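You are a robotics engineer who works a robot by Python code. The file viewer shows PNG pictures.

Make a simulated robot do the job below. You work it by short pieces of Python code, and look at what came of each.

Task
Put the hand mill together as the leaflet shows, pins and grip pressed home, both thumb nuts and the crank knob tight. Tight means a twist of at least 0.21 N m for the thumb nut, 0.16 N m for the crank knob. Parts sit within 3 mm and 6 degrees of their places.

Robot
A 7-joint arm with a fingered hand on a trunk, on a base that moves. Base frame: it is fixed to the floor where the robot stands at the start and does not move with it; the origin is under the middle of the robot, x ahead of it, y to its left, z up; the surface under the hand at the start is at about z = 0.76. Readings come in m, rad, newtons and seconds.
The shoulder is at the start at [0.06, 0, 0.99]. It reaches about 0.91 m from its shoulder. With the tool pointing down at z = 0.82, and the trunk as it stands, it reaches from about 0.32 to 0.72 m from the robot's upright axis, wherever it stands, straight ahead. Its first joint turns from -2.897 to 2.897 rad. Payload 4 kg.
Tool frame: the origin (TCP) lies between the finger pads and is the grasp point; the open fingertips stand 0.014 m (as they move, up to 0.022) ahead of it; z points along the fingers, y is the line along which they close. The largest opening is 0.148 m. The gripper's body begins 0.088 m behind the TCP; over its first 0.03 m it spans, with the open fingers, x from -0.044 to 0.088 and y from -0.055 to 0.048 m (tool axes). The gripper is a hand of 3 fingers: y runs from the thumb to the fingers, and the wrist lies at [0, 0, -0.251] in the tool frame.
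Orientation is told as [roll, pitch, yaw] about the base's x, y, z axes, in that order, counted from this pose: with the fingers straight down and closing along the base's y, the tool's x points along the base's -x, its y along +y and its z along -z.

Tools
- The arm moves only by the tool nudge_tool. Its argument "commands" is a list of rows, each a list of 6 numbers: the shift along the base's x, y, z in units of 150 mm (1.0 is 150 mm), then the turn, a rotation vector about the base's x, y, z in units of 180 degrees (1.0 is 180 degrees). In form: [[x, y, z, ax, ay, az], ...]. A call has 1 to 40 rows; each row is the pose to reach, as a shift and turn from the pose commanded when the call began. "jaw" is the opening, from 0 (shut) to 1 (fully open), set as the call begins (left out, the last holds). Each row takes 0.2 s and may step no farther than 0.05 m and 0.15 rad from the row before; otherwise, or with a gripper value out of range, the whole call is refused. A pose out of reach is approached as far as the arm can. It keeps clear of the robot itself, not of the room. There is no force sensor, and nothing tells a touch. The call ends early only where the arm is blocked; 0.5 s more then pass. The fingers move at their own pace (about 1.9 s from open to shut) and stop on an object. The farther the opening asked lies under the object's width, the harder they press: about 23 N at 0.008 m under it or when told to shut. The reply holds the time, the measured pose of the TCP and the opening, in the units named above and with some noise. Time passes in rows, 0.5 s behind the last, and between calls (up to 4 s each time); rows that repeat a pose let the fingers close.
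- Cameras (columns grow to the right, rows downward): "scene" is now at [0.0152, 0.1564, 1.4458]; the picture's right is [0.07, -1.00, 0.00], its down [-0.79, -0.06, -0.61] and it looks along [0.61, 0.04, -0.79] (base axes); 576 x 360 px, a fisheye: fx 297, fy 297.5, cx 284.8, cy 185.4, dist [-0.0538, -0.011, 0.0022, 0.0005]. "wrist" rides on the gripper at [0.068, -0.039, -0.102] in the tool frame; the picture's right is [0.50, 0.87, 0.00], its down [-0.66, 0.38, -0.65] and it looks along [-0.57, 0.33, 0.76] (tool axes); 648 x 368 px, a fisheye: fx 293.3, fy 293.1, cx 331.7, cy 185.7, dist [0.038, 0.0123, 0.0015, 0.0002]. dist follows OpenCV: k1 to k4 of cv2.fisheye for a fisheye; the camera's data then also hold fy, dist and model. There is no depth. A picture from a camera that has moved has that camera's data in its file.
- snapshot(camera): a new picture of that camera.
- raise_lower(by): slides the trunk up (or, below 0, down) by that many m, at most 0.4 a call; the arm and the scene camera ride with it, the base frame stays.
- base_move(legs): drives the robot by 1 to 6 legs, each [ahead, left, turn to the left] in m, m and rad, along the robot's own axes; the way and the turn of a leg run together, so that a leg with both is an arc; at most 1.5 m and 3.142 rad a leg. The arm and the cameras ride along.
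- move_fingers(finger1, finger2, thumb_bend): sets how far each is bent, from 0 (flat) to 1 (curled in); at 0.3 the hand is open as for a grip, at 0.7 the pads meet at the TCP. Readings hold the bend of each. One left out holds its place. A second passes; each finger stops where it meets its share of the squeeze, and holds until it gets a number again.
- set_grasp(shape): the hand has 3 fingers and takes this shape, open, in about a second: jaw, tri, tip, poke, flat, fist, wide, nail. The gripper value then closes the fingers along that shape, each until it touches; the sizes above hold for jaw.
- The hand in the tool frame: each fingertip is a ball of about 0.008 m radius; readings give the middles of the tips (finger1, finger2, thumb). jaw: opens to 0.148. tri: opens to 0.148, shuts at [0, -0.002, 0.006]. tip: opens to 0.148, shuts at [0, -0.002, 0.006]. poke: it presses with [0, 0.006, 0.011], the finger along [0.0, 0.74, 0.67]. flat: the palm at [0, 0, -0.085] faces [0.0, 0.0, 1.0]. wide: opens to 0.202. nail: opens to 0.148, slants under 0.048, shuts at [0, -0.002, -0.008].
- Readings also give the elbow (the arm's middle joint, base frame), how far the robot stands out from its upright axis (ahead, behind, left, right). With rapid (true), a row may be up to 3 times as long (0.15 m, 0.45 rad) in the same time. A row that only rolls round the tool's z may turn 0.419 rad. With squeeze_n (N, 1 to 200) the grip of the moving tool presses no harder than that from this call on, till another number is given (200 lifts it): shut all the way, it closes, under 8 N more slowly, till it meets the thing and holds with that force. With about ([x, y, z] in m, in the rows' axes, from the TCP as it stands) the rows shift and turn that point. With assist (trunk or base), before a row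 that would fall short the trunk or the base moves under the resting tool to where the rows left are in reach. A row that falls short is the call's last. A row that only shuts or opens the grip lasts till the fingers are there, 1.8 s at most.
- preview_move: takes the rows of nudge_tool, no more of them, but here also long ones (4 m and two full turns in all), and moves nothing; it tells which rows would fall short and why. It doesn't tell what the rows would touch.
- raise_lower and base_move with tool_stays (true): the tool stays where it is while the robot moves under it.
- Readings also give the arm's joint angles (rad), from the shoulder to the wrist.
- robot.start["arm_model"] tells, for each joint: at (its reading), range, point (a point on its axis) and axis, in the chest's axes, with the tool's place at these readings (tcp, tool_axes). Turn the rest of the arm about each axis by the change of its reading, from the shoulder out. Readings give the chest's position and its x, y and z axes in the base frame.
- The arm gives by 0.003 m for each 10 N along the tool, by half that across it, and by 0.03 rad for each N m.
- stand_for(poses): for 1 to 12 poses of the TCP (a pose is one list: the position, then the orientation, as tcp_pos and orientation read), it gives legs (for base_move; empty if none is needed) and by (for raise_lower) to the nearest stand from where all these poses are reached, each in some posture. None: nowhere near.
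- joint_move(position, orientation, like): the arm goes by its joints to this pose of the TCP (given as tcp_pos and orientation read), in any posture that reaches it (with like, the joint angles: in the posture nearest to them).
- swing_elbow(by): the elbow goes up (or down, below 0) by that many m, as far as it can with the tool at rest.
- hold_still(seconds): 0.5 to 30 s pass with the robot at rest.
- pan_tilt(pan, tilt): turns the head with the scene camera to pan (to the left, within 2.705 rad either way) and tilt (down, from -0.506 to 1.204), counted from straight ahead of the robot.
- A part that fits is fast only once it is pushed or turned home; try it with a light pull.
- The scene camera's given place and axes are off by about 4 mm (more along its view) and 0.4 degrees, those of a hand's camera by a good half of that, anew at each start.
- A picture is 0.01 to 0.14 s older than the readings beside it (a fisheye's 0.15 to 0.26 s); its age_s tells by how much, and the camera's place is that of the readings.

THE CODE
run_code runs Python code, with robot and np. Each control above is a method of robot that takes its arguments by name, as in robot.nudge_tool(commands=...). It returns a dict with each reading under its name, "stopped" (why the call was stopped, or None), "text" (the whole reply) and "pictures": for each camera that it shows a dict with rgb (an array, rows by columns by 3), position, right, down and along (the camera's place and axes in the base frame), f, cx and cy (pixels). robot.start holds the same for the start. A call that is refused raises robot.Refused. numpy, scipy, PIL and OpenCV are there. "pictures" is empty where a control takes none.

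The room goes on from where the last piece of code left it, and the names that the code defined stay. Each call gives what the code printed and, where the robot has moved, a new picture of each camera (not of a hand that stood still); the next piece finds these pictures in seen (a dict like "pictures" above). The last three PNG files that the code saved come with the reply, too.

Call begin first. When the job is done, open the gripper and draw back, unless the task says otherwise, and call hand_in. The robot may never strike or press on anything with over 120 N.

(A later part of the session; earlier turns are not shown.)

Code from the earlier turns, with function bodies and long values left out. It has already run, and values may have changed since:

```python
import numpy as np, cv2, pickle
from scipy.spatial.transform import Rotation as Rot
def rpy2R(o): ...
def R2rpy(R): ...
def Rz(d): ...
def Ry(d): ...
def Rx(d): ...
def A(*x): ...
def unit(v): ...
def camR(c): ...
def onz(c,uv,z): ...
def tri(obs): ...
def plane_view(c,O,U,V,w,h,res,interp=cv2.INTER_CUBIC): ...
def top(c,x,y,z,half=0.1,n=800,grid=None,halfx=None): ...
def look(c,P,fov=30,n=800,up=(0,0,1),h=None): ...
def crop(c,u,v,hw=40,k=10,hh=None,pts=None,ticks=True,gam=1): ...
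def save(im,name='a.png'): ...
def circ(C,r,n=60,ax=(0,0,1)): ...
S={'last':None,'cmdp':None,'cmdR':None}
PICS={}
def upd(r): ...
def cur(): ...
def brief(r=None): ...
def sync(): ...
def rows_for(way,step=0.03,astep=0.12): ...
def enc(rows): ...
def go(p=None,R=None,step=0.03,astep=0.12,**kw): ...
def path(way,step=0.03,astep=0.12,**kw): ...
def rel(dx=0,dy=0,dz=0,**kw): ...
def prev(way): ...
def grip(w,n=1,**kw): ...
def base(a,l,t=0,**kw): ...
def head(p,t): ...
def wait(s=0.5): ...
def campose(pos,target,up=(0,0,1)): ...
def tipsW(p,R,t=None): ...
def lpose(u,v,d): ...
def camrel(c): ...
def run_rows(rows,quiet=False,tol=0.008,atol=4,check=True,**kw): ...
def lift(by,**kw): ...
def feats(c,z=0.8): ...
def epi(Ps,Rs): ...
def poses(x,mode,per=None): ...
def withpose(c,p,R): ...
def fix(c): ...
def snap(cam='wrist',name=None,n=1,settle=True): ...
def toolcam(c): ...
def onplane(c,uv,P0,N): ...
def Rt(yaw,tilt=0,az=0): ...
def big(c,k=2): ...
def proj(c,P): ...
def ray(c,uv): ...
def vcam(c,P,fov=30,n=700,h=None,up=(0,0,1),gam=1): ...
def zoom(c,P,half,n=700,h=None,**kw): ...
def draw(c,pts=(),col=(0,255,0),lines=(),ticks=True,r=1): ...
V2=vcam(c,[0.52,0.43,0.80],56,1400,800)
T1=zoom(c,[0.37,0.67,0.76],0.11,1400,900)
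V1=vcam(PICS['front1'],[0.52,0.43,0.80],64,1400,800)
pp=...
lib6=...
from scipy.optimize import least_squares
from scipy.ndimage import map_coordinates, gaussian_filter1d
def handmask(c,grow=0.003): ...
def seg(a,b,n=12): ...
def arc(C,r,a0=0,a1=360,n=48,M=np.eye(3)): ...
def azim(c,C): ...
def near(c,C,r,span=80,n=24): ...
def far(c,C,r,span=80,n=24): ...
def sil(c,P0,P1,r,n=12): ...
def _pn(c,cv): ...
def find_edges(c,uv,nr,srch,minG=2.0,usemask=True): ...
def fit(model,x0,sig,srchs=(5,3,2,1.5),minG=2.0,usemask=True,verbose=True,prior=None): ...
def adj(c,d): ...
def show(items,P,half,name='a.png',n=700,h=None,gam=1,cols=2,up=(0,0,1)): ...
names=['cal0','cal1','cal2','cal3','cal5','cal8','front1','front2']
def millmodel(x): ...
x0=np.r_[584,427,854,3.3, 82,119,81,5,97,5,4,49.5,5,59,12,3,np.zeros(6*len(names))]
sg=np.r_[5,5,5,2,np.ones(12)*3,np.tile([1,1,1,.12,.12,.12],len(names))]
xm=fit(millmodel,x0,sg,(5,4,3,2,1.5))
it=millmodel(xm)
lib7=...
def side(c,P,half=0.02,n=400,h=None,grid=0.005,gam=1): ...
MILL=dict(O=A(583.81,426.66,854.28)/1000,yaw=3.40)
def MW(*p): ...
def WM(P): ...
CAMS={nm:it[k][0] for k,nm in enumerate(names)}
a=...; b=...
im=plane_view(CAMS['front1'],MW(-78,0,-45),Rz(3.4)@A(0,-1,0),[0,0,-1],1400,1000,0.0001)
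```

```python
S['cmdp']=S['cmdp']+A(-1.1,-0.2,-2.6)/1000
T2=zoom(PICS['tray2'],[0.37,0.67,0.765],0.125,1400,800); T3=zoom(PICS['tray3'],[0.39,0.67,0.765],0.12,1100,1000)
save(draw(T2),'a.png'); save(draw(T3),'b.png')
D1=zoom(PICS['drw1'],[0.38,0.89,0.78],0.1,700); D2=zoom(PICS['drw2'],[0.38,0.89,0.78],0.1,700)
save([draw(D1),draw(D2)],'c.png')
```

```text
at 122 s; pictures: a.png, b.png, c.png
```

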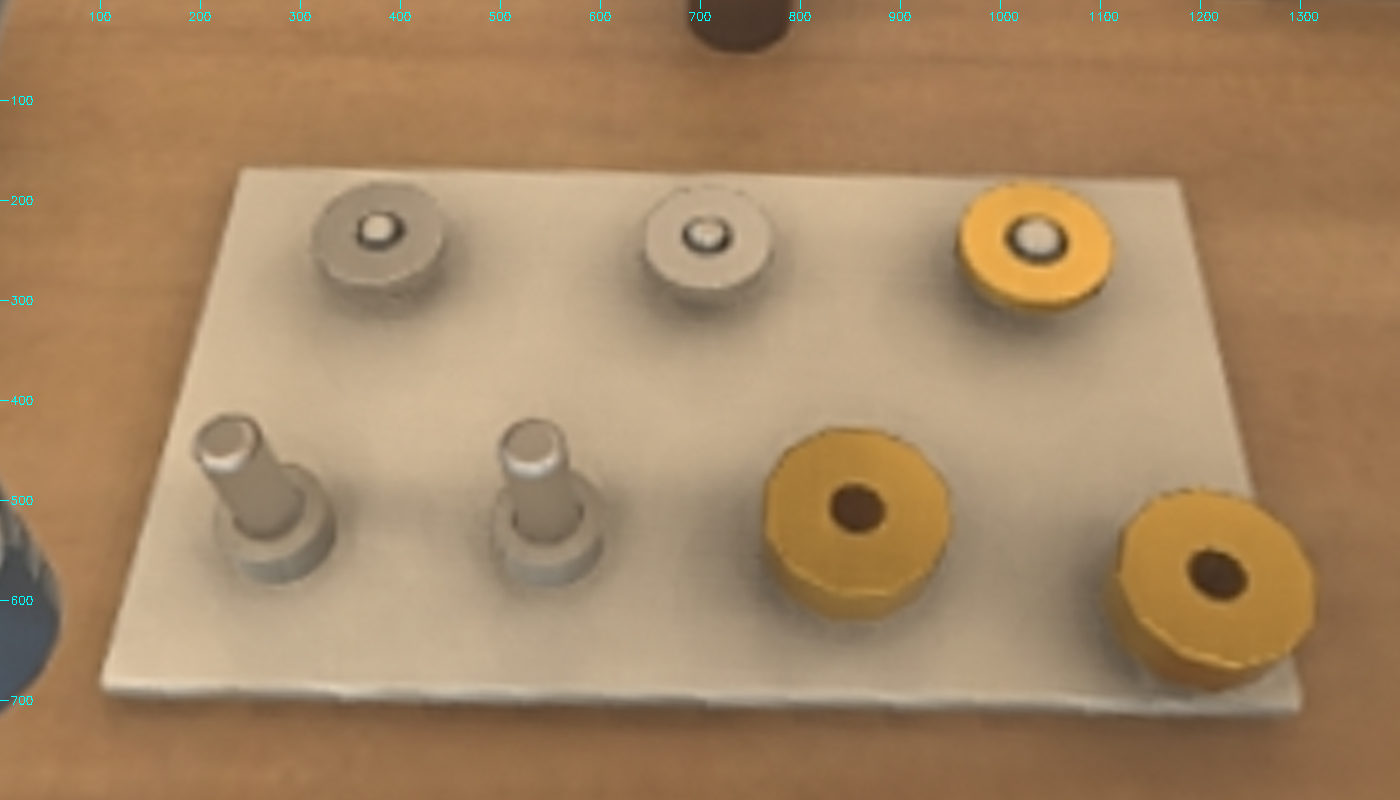

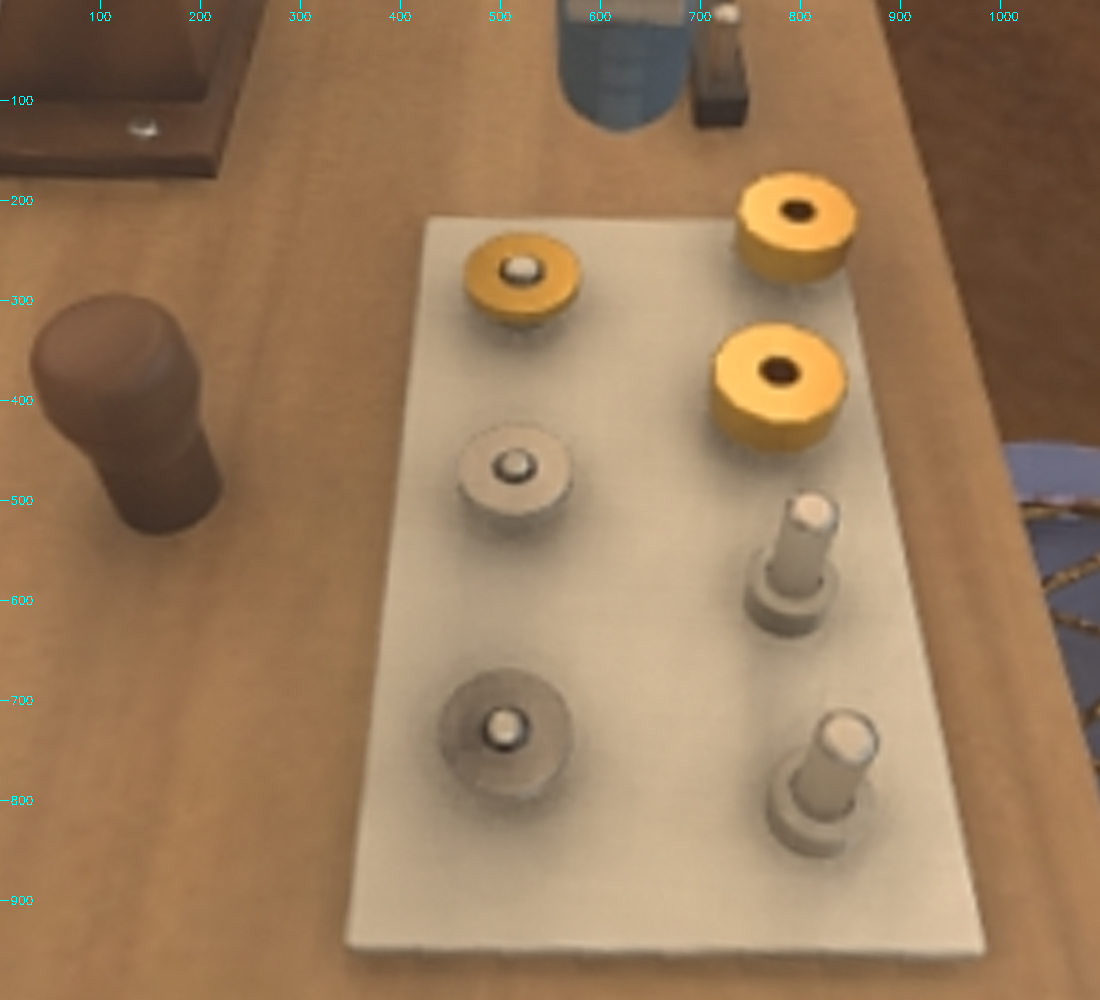

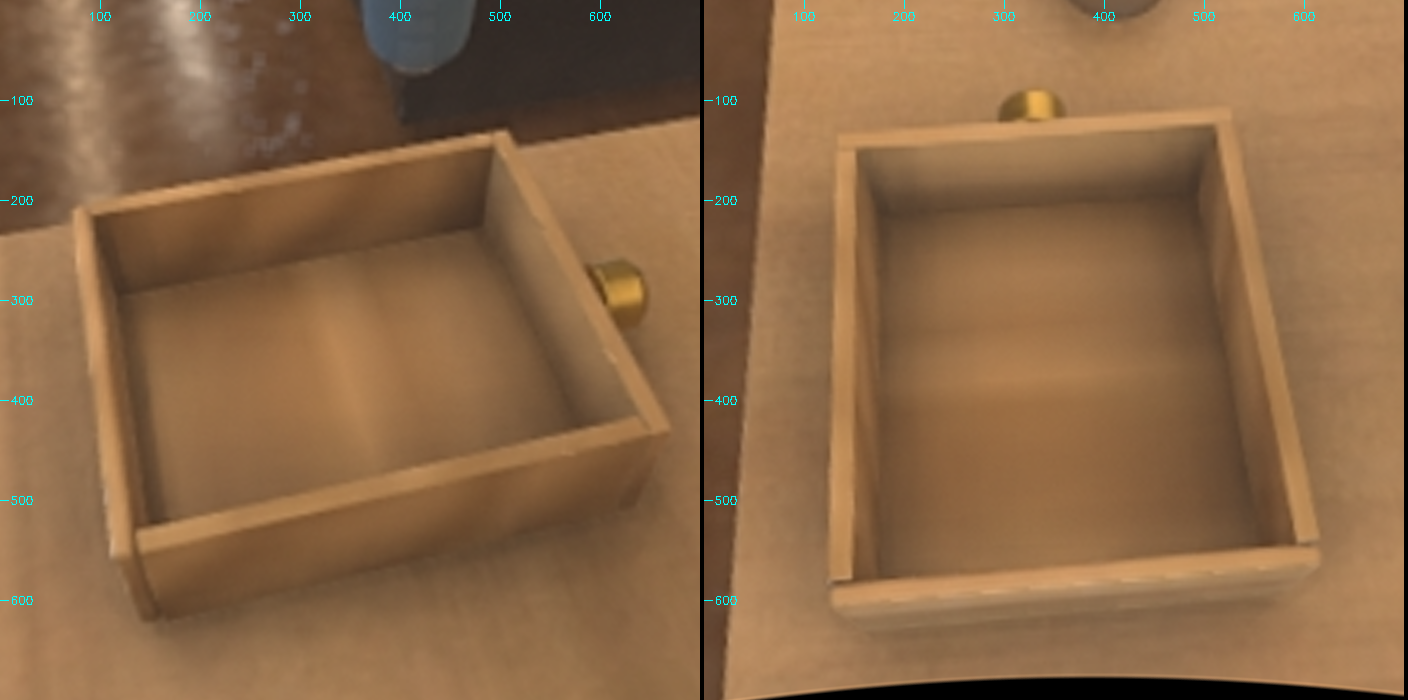

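```python
PT={}
for k,(a,b,d) in dict(washA=((274,300),(379,236),(506,734)),washB=((679,251),(707,239),(515,470)),brass=((1077,203),(1036,244),(522,276)),pinA=((194,691),(229,442),(848,737)),pinB=((539,651),(533,446),(814,511)),nutA=((899,615),(857,508),(780,371)),nutB=((1289,640),(1218,575),(798,210))).items():
    P,e=tri([(T1,a),(T2,b),(T3,d)]); PT[k]=P; print(k,P,e)
print('tray',tri([(T1,(67,186)),(T2,(241,169)),(T3,(346,945))]),tri([(T1,(1245,44)),(T2,(1180,180)),(T3,(427,218))]))
co=[tri([(D1,a),(D2,(b[0]-704,b[1]))]) for a,b in [((74,210),(831,594)),((503,130),(839,136)),((670,430),(1229,108)),((112,556),(1320,557))]]
for q in co: print(q)
print('knob',tri([(D1,(645,291)),(D2,(1031-704,100))]))
print('bottom',tri([(D1,(140,620)),(zoom(PICS['drw2'],[0.38,0.89,0.78],0.1,700),(1275-704,590))]))
```

```text
washA [0.3939 0.7312 0.7763] [[3.3, 2.5], [-2.3, -1.0], [-1.7, -0.0]]
washB [0.3975 0.6711 0.7764] [[1.4, 1.4], [-1.3, -0.1], [-1.1, -0.4]]
brass [0.4012 0.6112 0.776 ] [[0.8, 1.0], [-1.3, 0.7], [-1.0, -0.8]]
pinA [0.3376 0.7373 0.7966] [[3.9, 0.9], [-3.9, -0.3], [-1.5, -0.3]]
pinB [0.3401 0.6926 0.7968] [[2.5, -1.0], [-3.2, 1.1], [-0.5, -0.7]]
nutA [0.3417 0.6437 0.7816] [[1.6, 0.9], [-1.8, 0.3], [-0.9, -0.4]]
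nutB [0.3346 0.5894 0.7817] [[2.2, 0.7], [-1.9, -0.3], [-0.3, 0.1]]
tray (array([0.4178, 0.7666, 0.765 ]), [[1.7, -0.0], [-0.8, -0.8], [0.5, 0.7]]) (array([0.4293, 0.5785, 0.7647]), [[1.3, -1.4], [-1.4, 0.9], [0.3, -0.2]])
(array([0.3079, 0.9428, 0.7985]), [[2.9, -2.0], [1.7, 4.2]])
(array([0.4407, 0.9522, 0.8001]), [[0.2, -0.2], [0.1, 0.3]])
(array([0.4499, 0.8366, 0.7993]), [[0.7, -0.6], [0.2, 0.7]])
(array([0.315 , 0.8276, 0.8   ]), [[2.7, -1.8], [1.6, 2.7]])
knob (array([0.4714, 0.8963, 0.7792]), [[-0.4, 0.4], [-0.2, -0.5]])
bottom (array([0.3146, 0.8295, 0.7598]), [[3.0, -2.0], [1.7, 2.9]])
at 122 s; pictures: none, as the robot has not moved
```

```python
path([(A(0.38,0.70,1.0),Rt(-90)),(A(0.38,0.50,1.08),Rt(-30))])
head(-1.3,0.9); a=snap('scene')
head(-2.4,0.9); b=snap('scene')
head(2.2,0.9); d=snap('scene')
head(0,0.85); e=snap('scene')
save(np.vstack([np.hstack([a['rgb'],b['rgb']]),np.hstack([d['rgb'],e['rgb']])]))
PICS['floorR']=a; PICS['floorRB']=b
```

```text
at [0.3803 0.4997 1.0809] err mm [ 0.3 -0.3  0.9] rot err [ 0.3 -0.4  0.4] w 0.1467 q [ 0.17 -0.02  0.34  1.7   0.01  1.46 -0.89]
at 137 s; pictures: scene, wrist, a.png
```

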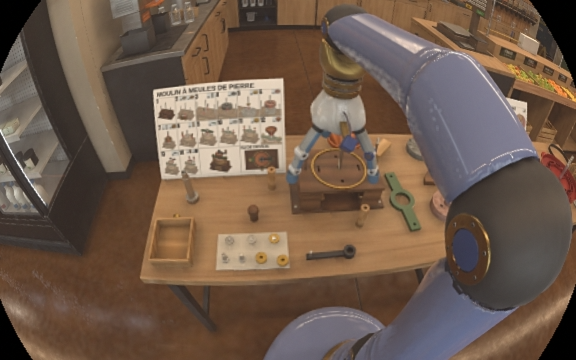

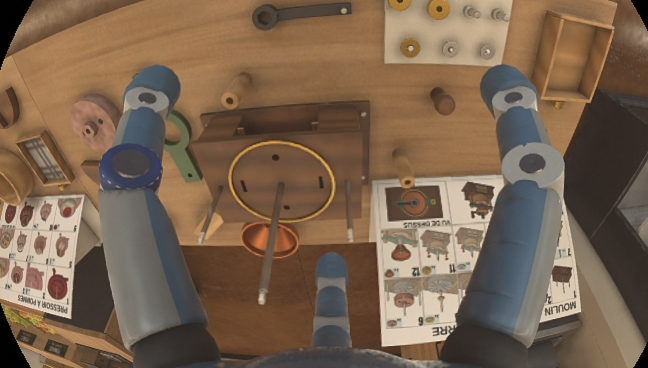

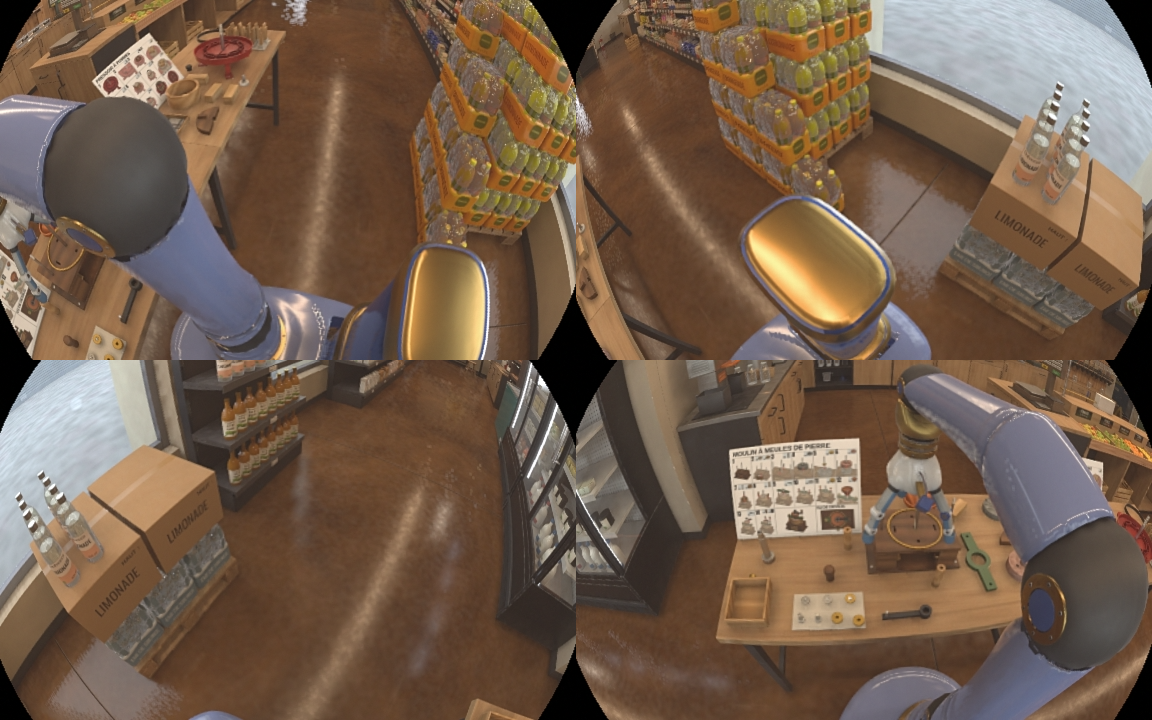

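```python
print(onz(a,(425,245),0),onz(a,(415,200),0),onz(a,(232,245),0),onz(a,(277,124),0))
print(onz(b,(840-576,205),0),onz(b,(790-576,190),0),onz(b,(940-576,270),0),onz(b,(1060-576,335),0))
print(onz(d,(150,680-360),0),onz(d,(238,575-360),0))
go(A(0.40,0.44,1.10))
base(0.04,-0.34)
c=snap('scene','s3'); c=snap('wrist','w3')
print(S['last']['text'])
```

```text
[-0.6872 -0.377   0.    ] [-0.6152 -0.6981  0.    ] [ 0.4018 -0.1145  0.    ] [ 0.4431 -1.1533  0.    ]
[-0.8067 -0.226   0.    ] [-0.6733 -0.5395  0.    ] [-0.8566  0.4665  0.    ] [-0.9561  1.3368  0.    ]
[-0.8545  0.4453  0.    ] [-0.8982  1.2477  0.    ]
at [0.4011 0.4423 1.1007] err mm [1.1 2.3 0.7] rot err [ 0.2 -0.2  0.3] w 0.1467 q [ 0.24  0.03  0.26  1.58 -0.    1.53 -1.04]
t 140.9 tcp [0.4385, 0.104, 1.1005] rpy [  0.2  -0.3 -29.5] w 0.1467 bend [0.3, 0.3, 0.3] q [ 0.24  0.03  0.26  1.58 -0.    1.53 -1.03] stop None
[0.009, 0.0947, -0.003]
t: 141.9
tcp_pos: [0.4385, 0.104, 1.1005]
orientation: [0.004, -0.005, -0.515]
grip_width: 0.1467
shape: jaw
bend: [0.3, 0.3, 0.3]
fingertips: [[0.0711, 0.0411, 0.0057], [-0.0719, 0.0402, 0.0061], [-0.0001, -0.0812, 0.0056]]
joint angles: [0.241, 0.026, 0.264, 1.581, -0.005, 1.529, -1.035]
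elbow: [0.1119, 0.0981, 1.3266]
trunk travel left (down, up): [-0.426, 0.164]
robot x, y, heading: [0.009, 0.0951, -0.003]
stands out: [0.522, 0.33, 0.329, 0.326]
chest position: [0.0065, 0.0985, 0.9909]
chest axes: [[1.0, -0.0027, 0.0], [0.0027, 1.0, -0.0001], [0.0, 0.0001, 1.0]]
head pan, tilt: [-0.002, 0.85]
at 142 s; pictures: scene, wrist
```

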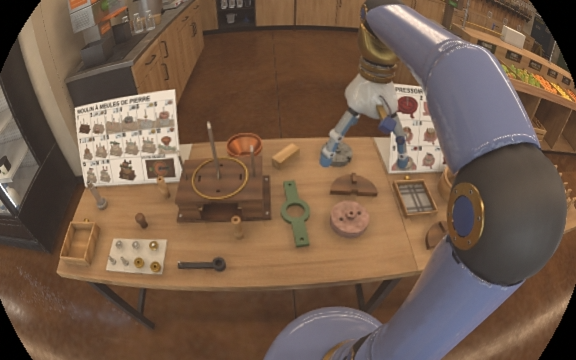

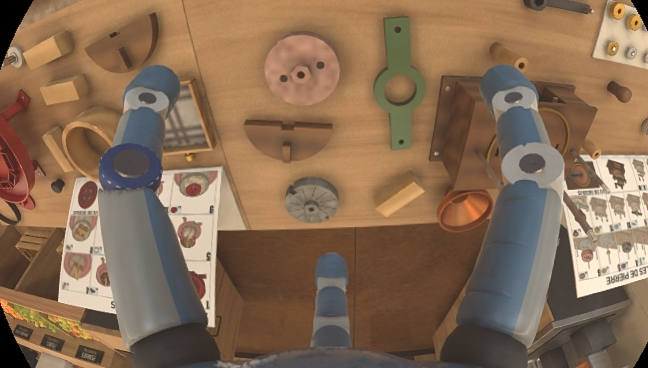

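```python
go(A(0.45,0.12,0.89),Rt(-30)); snap('wrist','pk1',n=3)
path([(A(0.52,0.03,0.89),Rt(10,0))]); snap('wrist','pk2',n=3)
path([(A(0.62,0.06,0.90),Rt(-10,5)),(A(0.70,0.07,0.88),Rt(-30,12))]); snap('wrist','gr1',n=3)
path([(A(0.70,0.14,0.89),Rt(-70,5))]); snap('wrist','gr2',n=3)
path([(A(0.68,0.18,0.93),Rt(-10,5)),(A(0.68,0.20,0.93),Rt(40,10,60))]); snap('wrist','hp1',n=3)
save(np.vstack([np.hstack([PICS[a]['rgb'],PICS[b]['rgb']]) for a,b in[('pk1','pk2'),('gr1','gr2')]]))
K1=zoom(PICS['pk1'],[0.49,0.06,0.78],0.075);K2=zoom(PICS['pk2'],[0.49,0.06,0.78],0.075)
G1=zoom(PICS['gr1'],[0.765,0.07,0.78],0.075);G2=zoom(PICS['gr2'],[0.765,0.07,0.78],0.075)
save(np.vstack([np.hstack([draw(K1),draw(K2)]),np.hstack([draw(G1),draw(G2)])]),'b.png')
```

```text
at [0.4491 0.1209 0.8914] err mm [-0.9  0.9  1.4] rot err [ 0.  -0.  -0.2] w 0.1467 q [ 0.18  0.22  0.27  2.03 -0.07  0.91 -0.92]
at [0.5204 0.0289 0.8889] err mm [ 0.4 -1.1 -1.1] rot err [-0.1 -0.   0.1] w 0.1467 q [ 0.39  0.42  0.32  1.74 -0.15  1.01 -1.77]
at [0.7002 0.0668 0.8812] err mm [ 0.2 -3.2  1.2] rot err [ 0.3  0.2 -0.1] w 0.1467 q [ 0.13  0.8   0.16  1.12 -0.12  1.03 -1.03]
at [0.6994 0.137  0.8899] err mm [-0.6 -3.  -0.1] rot err [-0.2 -0.1 -0.3] w 0.1467 q [-0.06  0.91  0.01  0.87 -0.02  1.28 -0.27]
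at [0.6799 0.1988 0.9293] err mm [-0.1 -1.2 -0.7] rot err [-0.   0.2  0. ] w 0.1467 q [ 0.09  0.85  0.44  0.93 -0.2   1.31 -2.04]
at 156 s; pictures: scene, wrist, a.png, b.png
```

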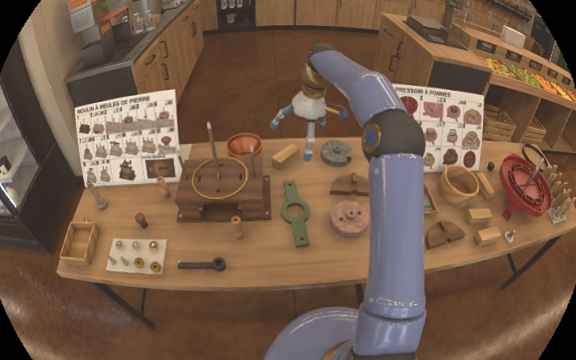

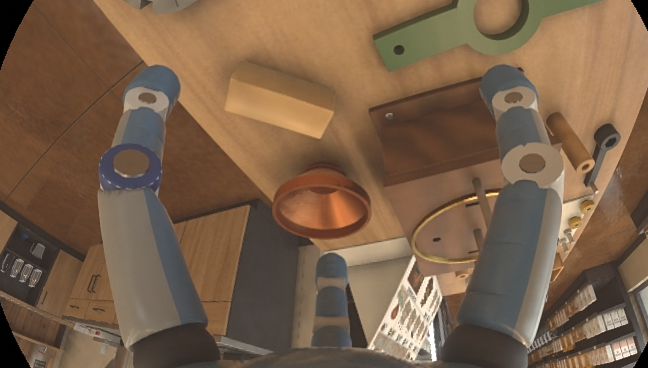

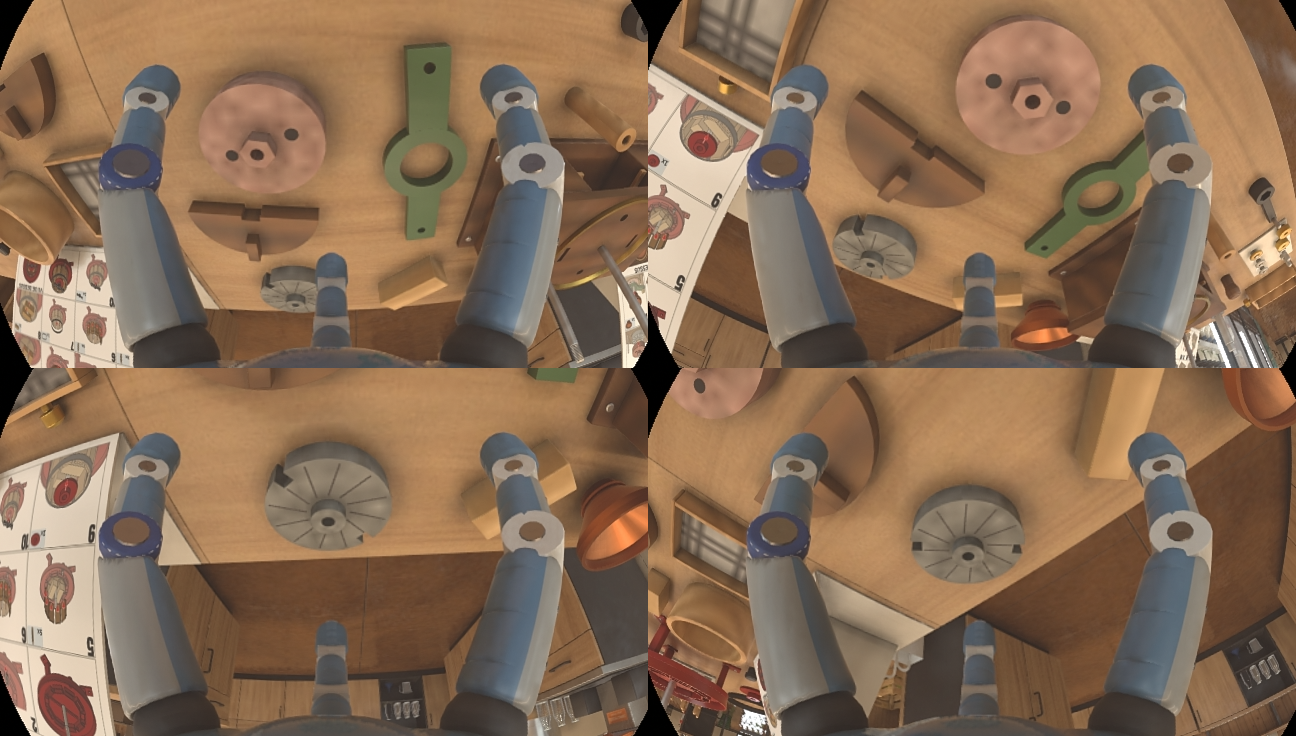

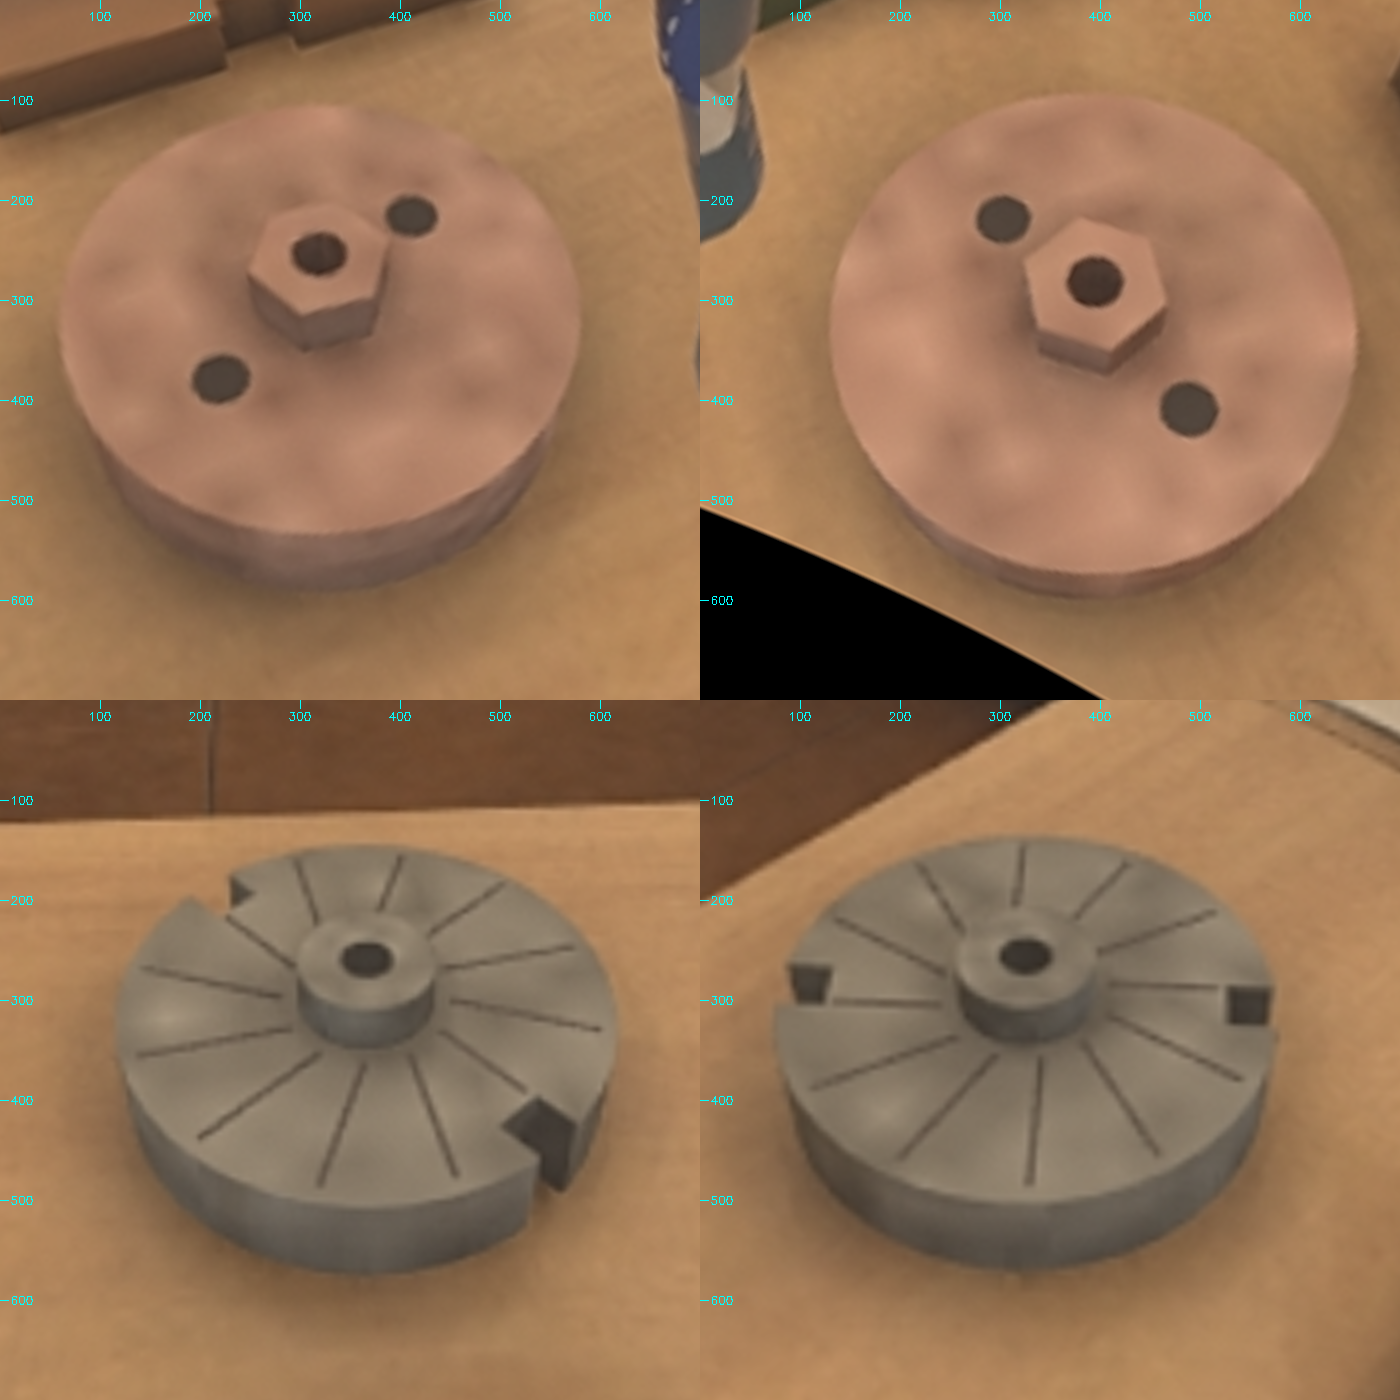

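```python
ZT=0.760
print('pink hub',tri([(K1,(319,253)),(K2,(395,282))]),'holes',tri([(K1,(412,216)),(K2,(1189-700,409))]),tri([(K1,(221,379)),(K2,(1003-700,219))]))
print('grey hub',tri([(G1,(367,259)),(G2,(326,256))]))
def hexv(C,r,a): return [np.array(C)+r*A(np.cos(np.radians(a+60*i)),np.sin(np.radians(a+60*i)),0) for i in range(7)]
def hexedges(C,r,a,n=4):
    v=hexv(C,r,a); return [seg(v[i]*.85+v[i+1]*.15,v[i]*.15+v[i+1]*.85,n) for i in range(6)]
def stonemodel(nms):
    def m(x):
        cx,cy,zt,R,zb,zh,rh=x[:7]/1000; out=[]
        for k,nm in enumerate(nms):
            c=adj(PICS[nm],x[7+6*k:13+6*k]); out.append((c,[arc([cx,cy,zt],R),near(c,[cx,cy,zb],R,50),arc([cx,cy,zh],rh,n=16)]))
        return out
    return m
P=tri([(K1,(319,253)),(K2,(395,282))])[0]*1000
sg=np.r_[np.ones(7)*5,np.tile([.6,.6,.6,.08,.08,.08],2)]
m1=stonemodel(['pk1','pk2']); xp=fit(m1,np.r_[P[:2],P[2]-14,55,760,P[2],5.5,np.zeros(12)],sg); print(xp)
P=tri([(G1,(367,259)),(G2,(326,256))])[0]*1000
m2=stonemodel(['gr1','gr2']); xg=fit(m2,np.r_[P[:2],P[2]-12,55,760,P[2],5.5,np.zeros(12)],sg); print(xg)
show(m1(xp),xp[:3]/1000,0.07,'a.png',500); show(m2(xg),xg[:3]/1000,0.07,'b.png',500)
path([(A(0.55,0.12,1.0),Rt(0)),(A(0.45,0.08,1.02),Rt(-30))])
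base(0.02,-0.36)
go(A(0.48,-0.20,0.92),Rt(-30)); snap('wrist','sv1',n=3)
```

```text
pink hub (array([0.5003, 0.0616, 0.8028]), [[1.0, 0.8], [0.7, -1.1]]) holes (array([0.51  , 0.0345, 0.7891]), [[0.1, 0.1], [0.1, -0.1]]) (array([0.4904, 0.0889, 0.7889]), [[0.4, 0.3], [0.3, -0.4]])
grey hub (array([0.7765, 0.0663, 0.7966]), [[0.7, -2.4], [0.6, 2.5]])
fit n 174 of 176 med 0.10 in0.5 1.00
[500.1806  61.8702 788.7531  54.7301 758.7275 802.7262   5.5183  -0.005   -0.035   -0.2879  -0.0017   0.0148  -0.0015   0.0062   0.031    0.3088
   0.0053  -0.0015   0.0002]
fit n 171 of 176 med 0.10 in0.5 0.97
[776.755   66.4161 784.3976  54.3763 760.0875 796.2926   5.4914   0.2552  -0.1208   0.3567  -0.0141  -0.0215  -0.0064  -0.2582   0.1196  -0.3516
   0.0186   0.0413  -0.0045]
at [0.4477 0.0797 1.02  ] err mm [-2.3 -0.3  0. ] rot err [ 0.2  0.  -0. ] w 0.1467 q [ 0.24  0.08  0.2   1.78 -0.01  1.3  -1.08]
t 161.3 tcp [0.4681, -0.2836, 1.0194] rpy [  0.1   0.1 -29.8] w 0.1467 bend [0.3, 0.3, 0.3] q [ 0.24  0.07  0.2   1.78 -0.01  1.3  -1.08] stop None
[0.0245, -0.2677, -0.001]
at [ 0.4808 -0.1994  0.9204] err mm [0.8 0.6 0.4] rot err [-0.   0.1  0.2] w 0.1467 q [ 0.08  0.22  0.28  1.92 -0.07  1.01 -0.82]
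at 163 s; pictures: scene, wrist, a.png, b.png
```

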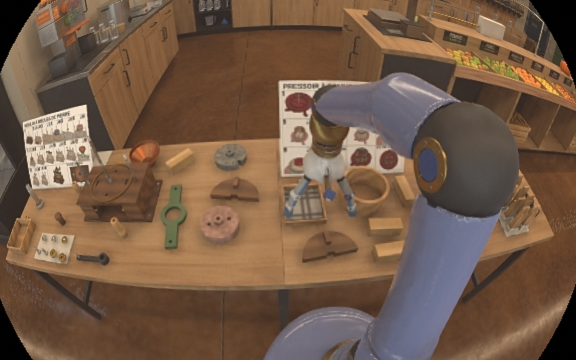

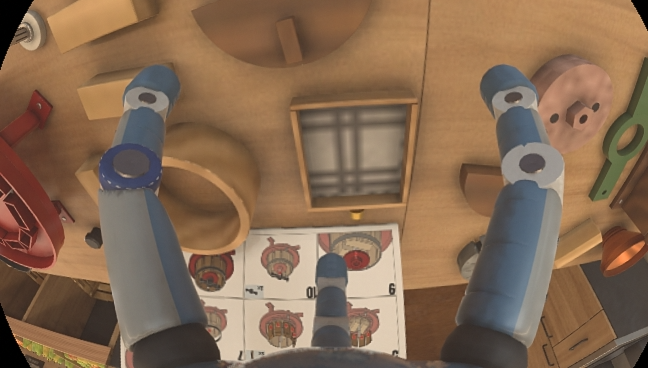

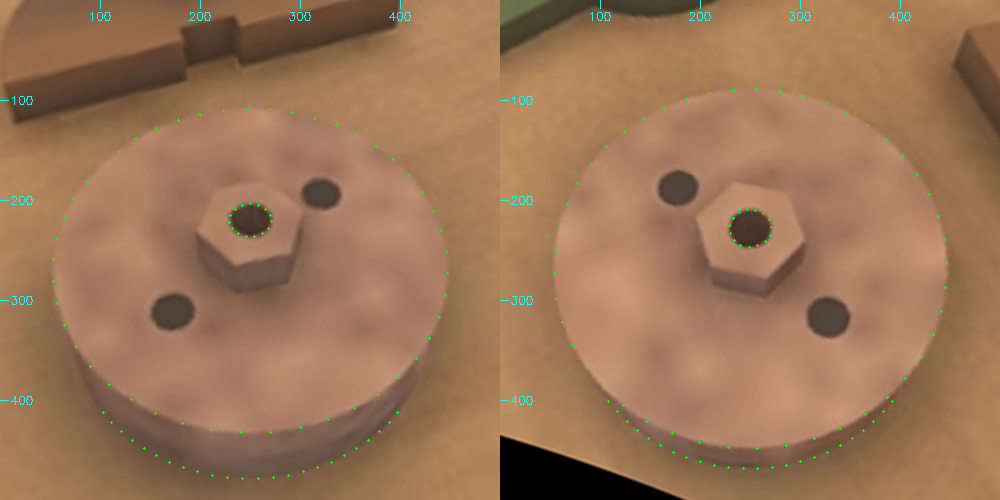

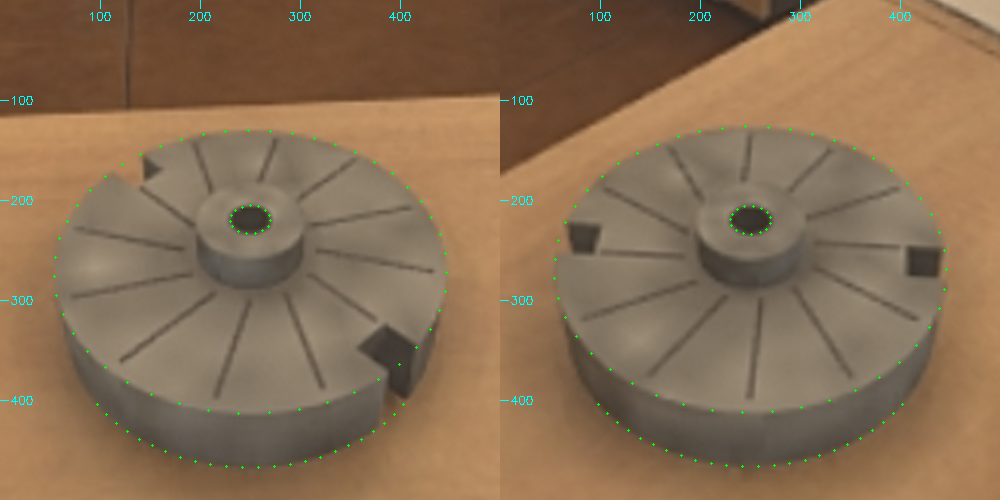

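```python
go(A(0.55,-0.08,0.90),Rt(-105)); snap('wrist','sv2',n=3)
path([(A(0.52,-0.25,0.95),Rt(-70)),(A(0.53,-0.38,0.95),Rt(-40))]); snap('wrist','rg1',n=3)
snap('scene','s4',n=3)
c=PICS['sv1']; print(tri([(c,(95,238)),(PICS['w3'],(58,186))]))
save(np.vstack([big(PICS['sv2']),big(PICS['rg1'])]))
```

```text
at [ 0.5499 -0.0807  0.9008] err mm [-0.1 -0.7  0.8] rot err [-0.1 -0.1  0.1] w 0.1467 q [-0.31  0.5   0.1   1.54 -0.05  1.09  0.68]
at [ 0.5319 -0.3805  0.9516] err mm [ 1.9 -0.5  1.6] rot err [0.3 0.1 0.2] w 0.1467 q [ 0.34  0.34  0.12  1.63 -0.04  1.17 -1.09]
(array([ 0.7444, -0.615 ,  0.7682]), [[0.5, -0.4], [-0.4, 0.3]])
at 170 s; pictures: scene, wrist, a.png
```

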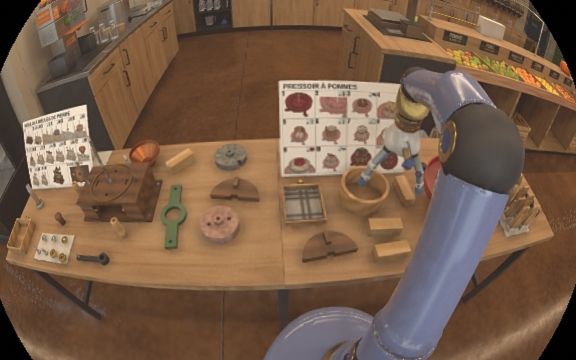

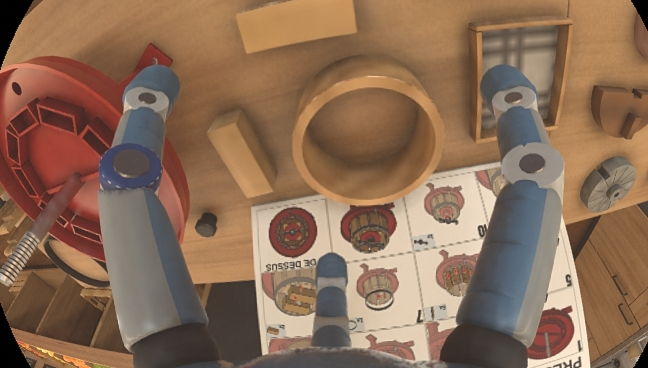

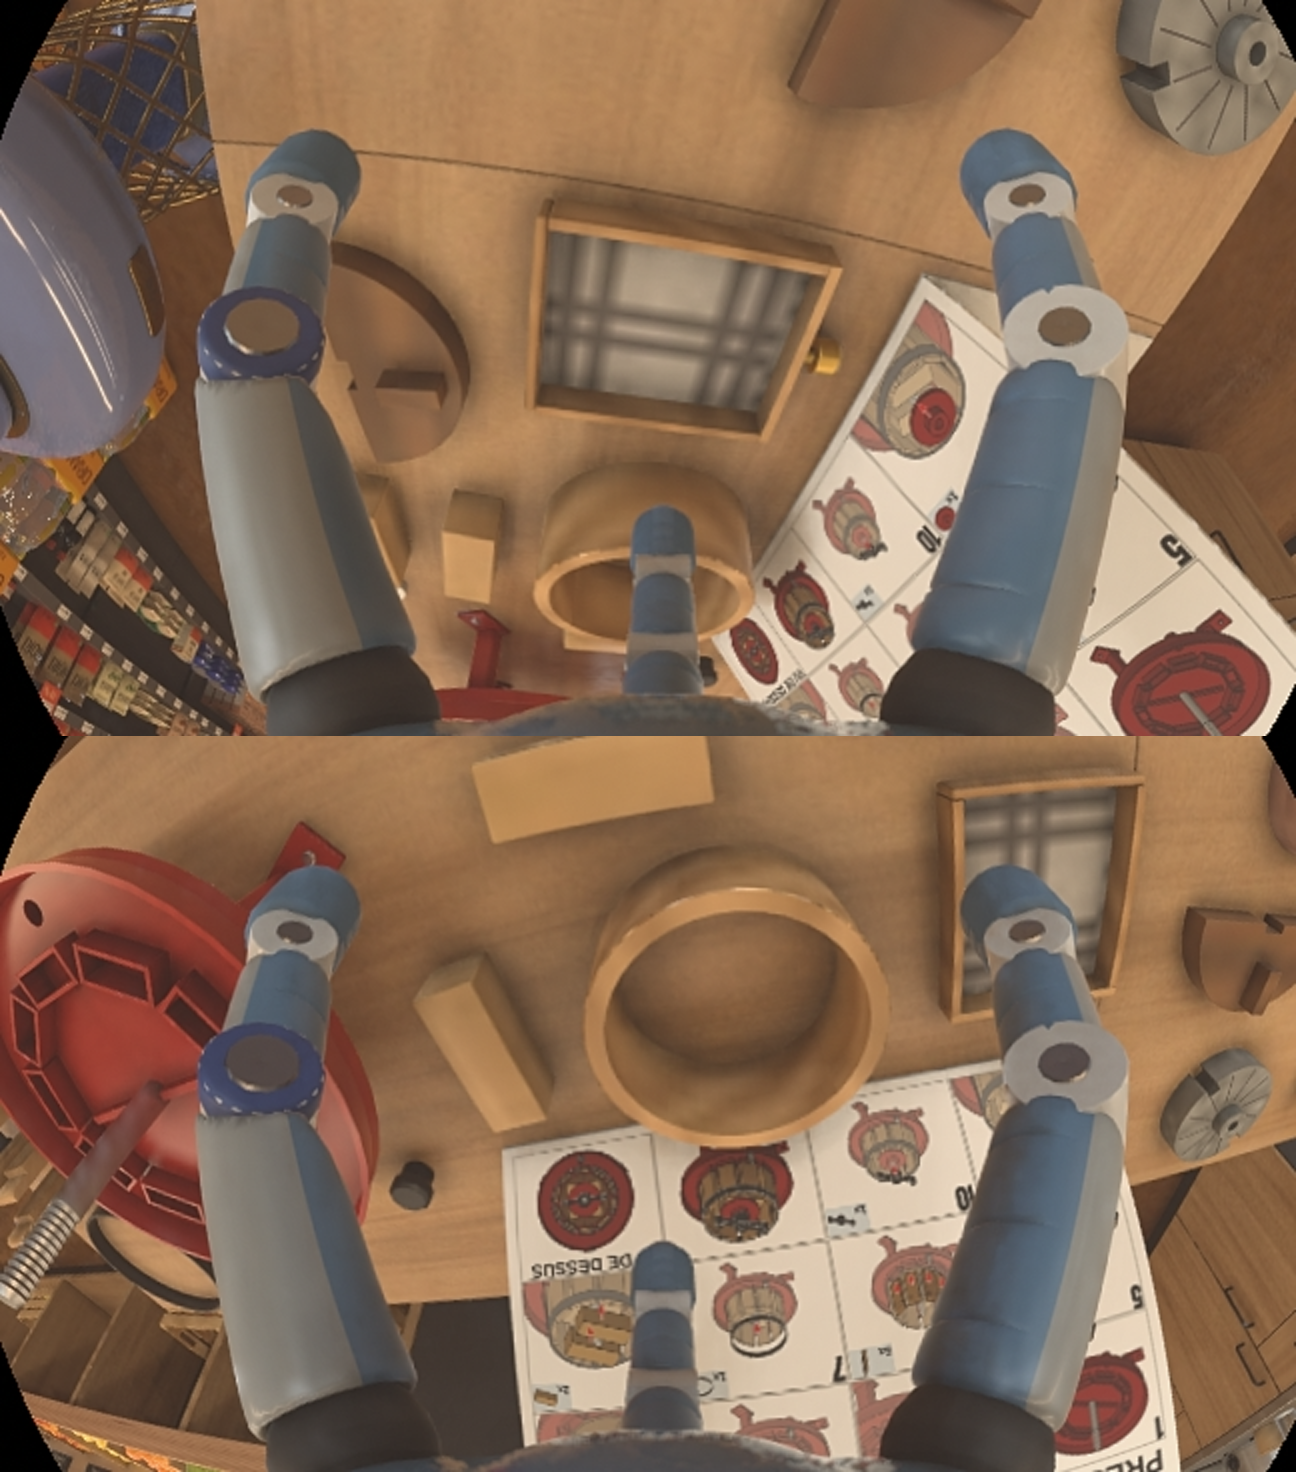

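```python
def rectedges(O,M,hx,hy,z=0,n=10,f=0.85):
    W=lambda *p: O+M@A(*p)/1000
    return [seg(W(hx,-hy*f,z),W(hx,hy*f,z),n),seg(W(-hx,-hy*f,z),W(-hx,hy*f,z),n),seg(W(-hx*f,hy,z),W(hx*f,hy,z),n),seg(W(-hx*f,-hy,z),W(hx*f,-hy,z),n)]
def boxcurves(c,O,M,hx,hy,t,H):
    cv=rectedges(O,M,hx,hy)+rectedges(O,M,hx-t,hy-t)
    l=(c['position']-O)@M*1000; b=rectedges(O,M,hx,hy,-H)
    for k,v in enumerate([l[0]>hx+15,l[0]<-hx-15,l[1]>hy+15,l[1]<-hy-15]):
        if v: cv.append(b[k])
    return cv
def boxmodel(nms,vis):
    def m(x):
        out=[]
        for k,nm in enumerate(nms):
            c=adj(PICS[nm],x[8+6*k:14+6*k]); O=x[:3]/1000; M=Rz(x[3]); hx,hy,t,H=x[4:8]
            b=rectedges(O,M,hx,hy,-H)
            out.append((c,rectedges(O,M,hx,hy)+rectedges(O,M,hx-t,hy-t)+[b[i] for i in vis[k]]))
        return out
    return m
co=[tri([(PICS['sv1'],a),(PICS['sv2'],b)]) for a,b in [((417,103),(272,106)),((405,204),(421,134)),((309,208),(381,219)),((290,110),(263,203))]]
for q in co: print(q)
C=np.mean([q[0] for q in co],0)*1000
ms=boxmodel(['sv1','sv2','rg1'],[[1],[2],[3]]); xs=fit(ms,np.r_[C,3.5,67,58,5,22,np.zeros(18)],np.r_[np.ones(8)*4,np.tile([.6,.6,.6,.08,.08,.08],3)],(3,2,1.5,1.2)); print(xs[:8])
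md=boxmodel(['drw1','drw2'],[[3],[]]); xd=fit(md,np.r_[378.4,889.8,799.5,4,67,58,5,40,np.zeros(12)],np.r_[np.ones(8)*4,np.tile([.6,.6,.6,.08,.08,.08],2)],(2,1.5,1.2)); print(xd[:8])
show(ms(xs)[:2],xs[:3]/1000,0.1,'a.png'); show(md(xd),xd[:3]/1000,0.1,'b.png')
def mr(x):
    cx,cy,zt,Ro,Ri,zb=x[:6]/1000; out=[]
    for k,nm in enumerate(['rg1','sv1','sv2']):
        c=adj(PICS[nm],x[6+6*k:12+6*k]); out.append((c,[arc([cx,cy,zt],Ro),arc([cx,cy,zt],Ri),near(c,[cx,cy,zb],Ro,50)]))
    return out
P=onz(PICS['rg1'],(368,141),0.825)*1000; print(P)
xr=fit(mr,np.r_[P,75,65,760,np.zeros(18)],np.r_[np.ones(6)*6,np.tile([.6,.6,.6,.08,.08,.08],3)],(6,4,3,2,1.5)); print(xr[:6]); show(mr(xr)[:2],xr[:3]/1000,0.11,'c.png',600)
```

```text
(array([ 0.5108, -0.1184,  0.7798]), [[0.9, -1.3], [1.2, 1.3]])
(array([ 0.6429, -0.1099,  0.7792]), [[-0.1, 0.2], [-0.2, -0.2]])
(array([ 0.6475, -0.224 ,  0.7804]), [[-0.1, 0.2], [-0.1, -0.1]])
(array([ 0.5174, -0.2339,  0.7817]), [[1.3, -2.5], [1.5, 1.9]])
fit n 229 of 270 med 0.17 in0.5 0.93
[ 578.7948 -173.015   780.5376    4.3034   68.733    58.687     5.3781   21.72  ]
fit n 166 of 170 med 0.14 in0.5 0.91
[377.7407 890.0759 799.3895   4.0857  68.4747  58.4758   5.5319  39.3778]
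[ 600.9004 -355.926   825.    ]
fit n 215 of 360 med 0.30 in0.5 0.65
[ 605.6864 -354.1095  825.5354   68.4204   68.4547  759.1212]
at 170 s; pictures: a.png, b.png, c.png
```

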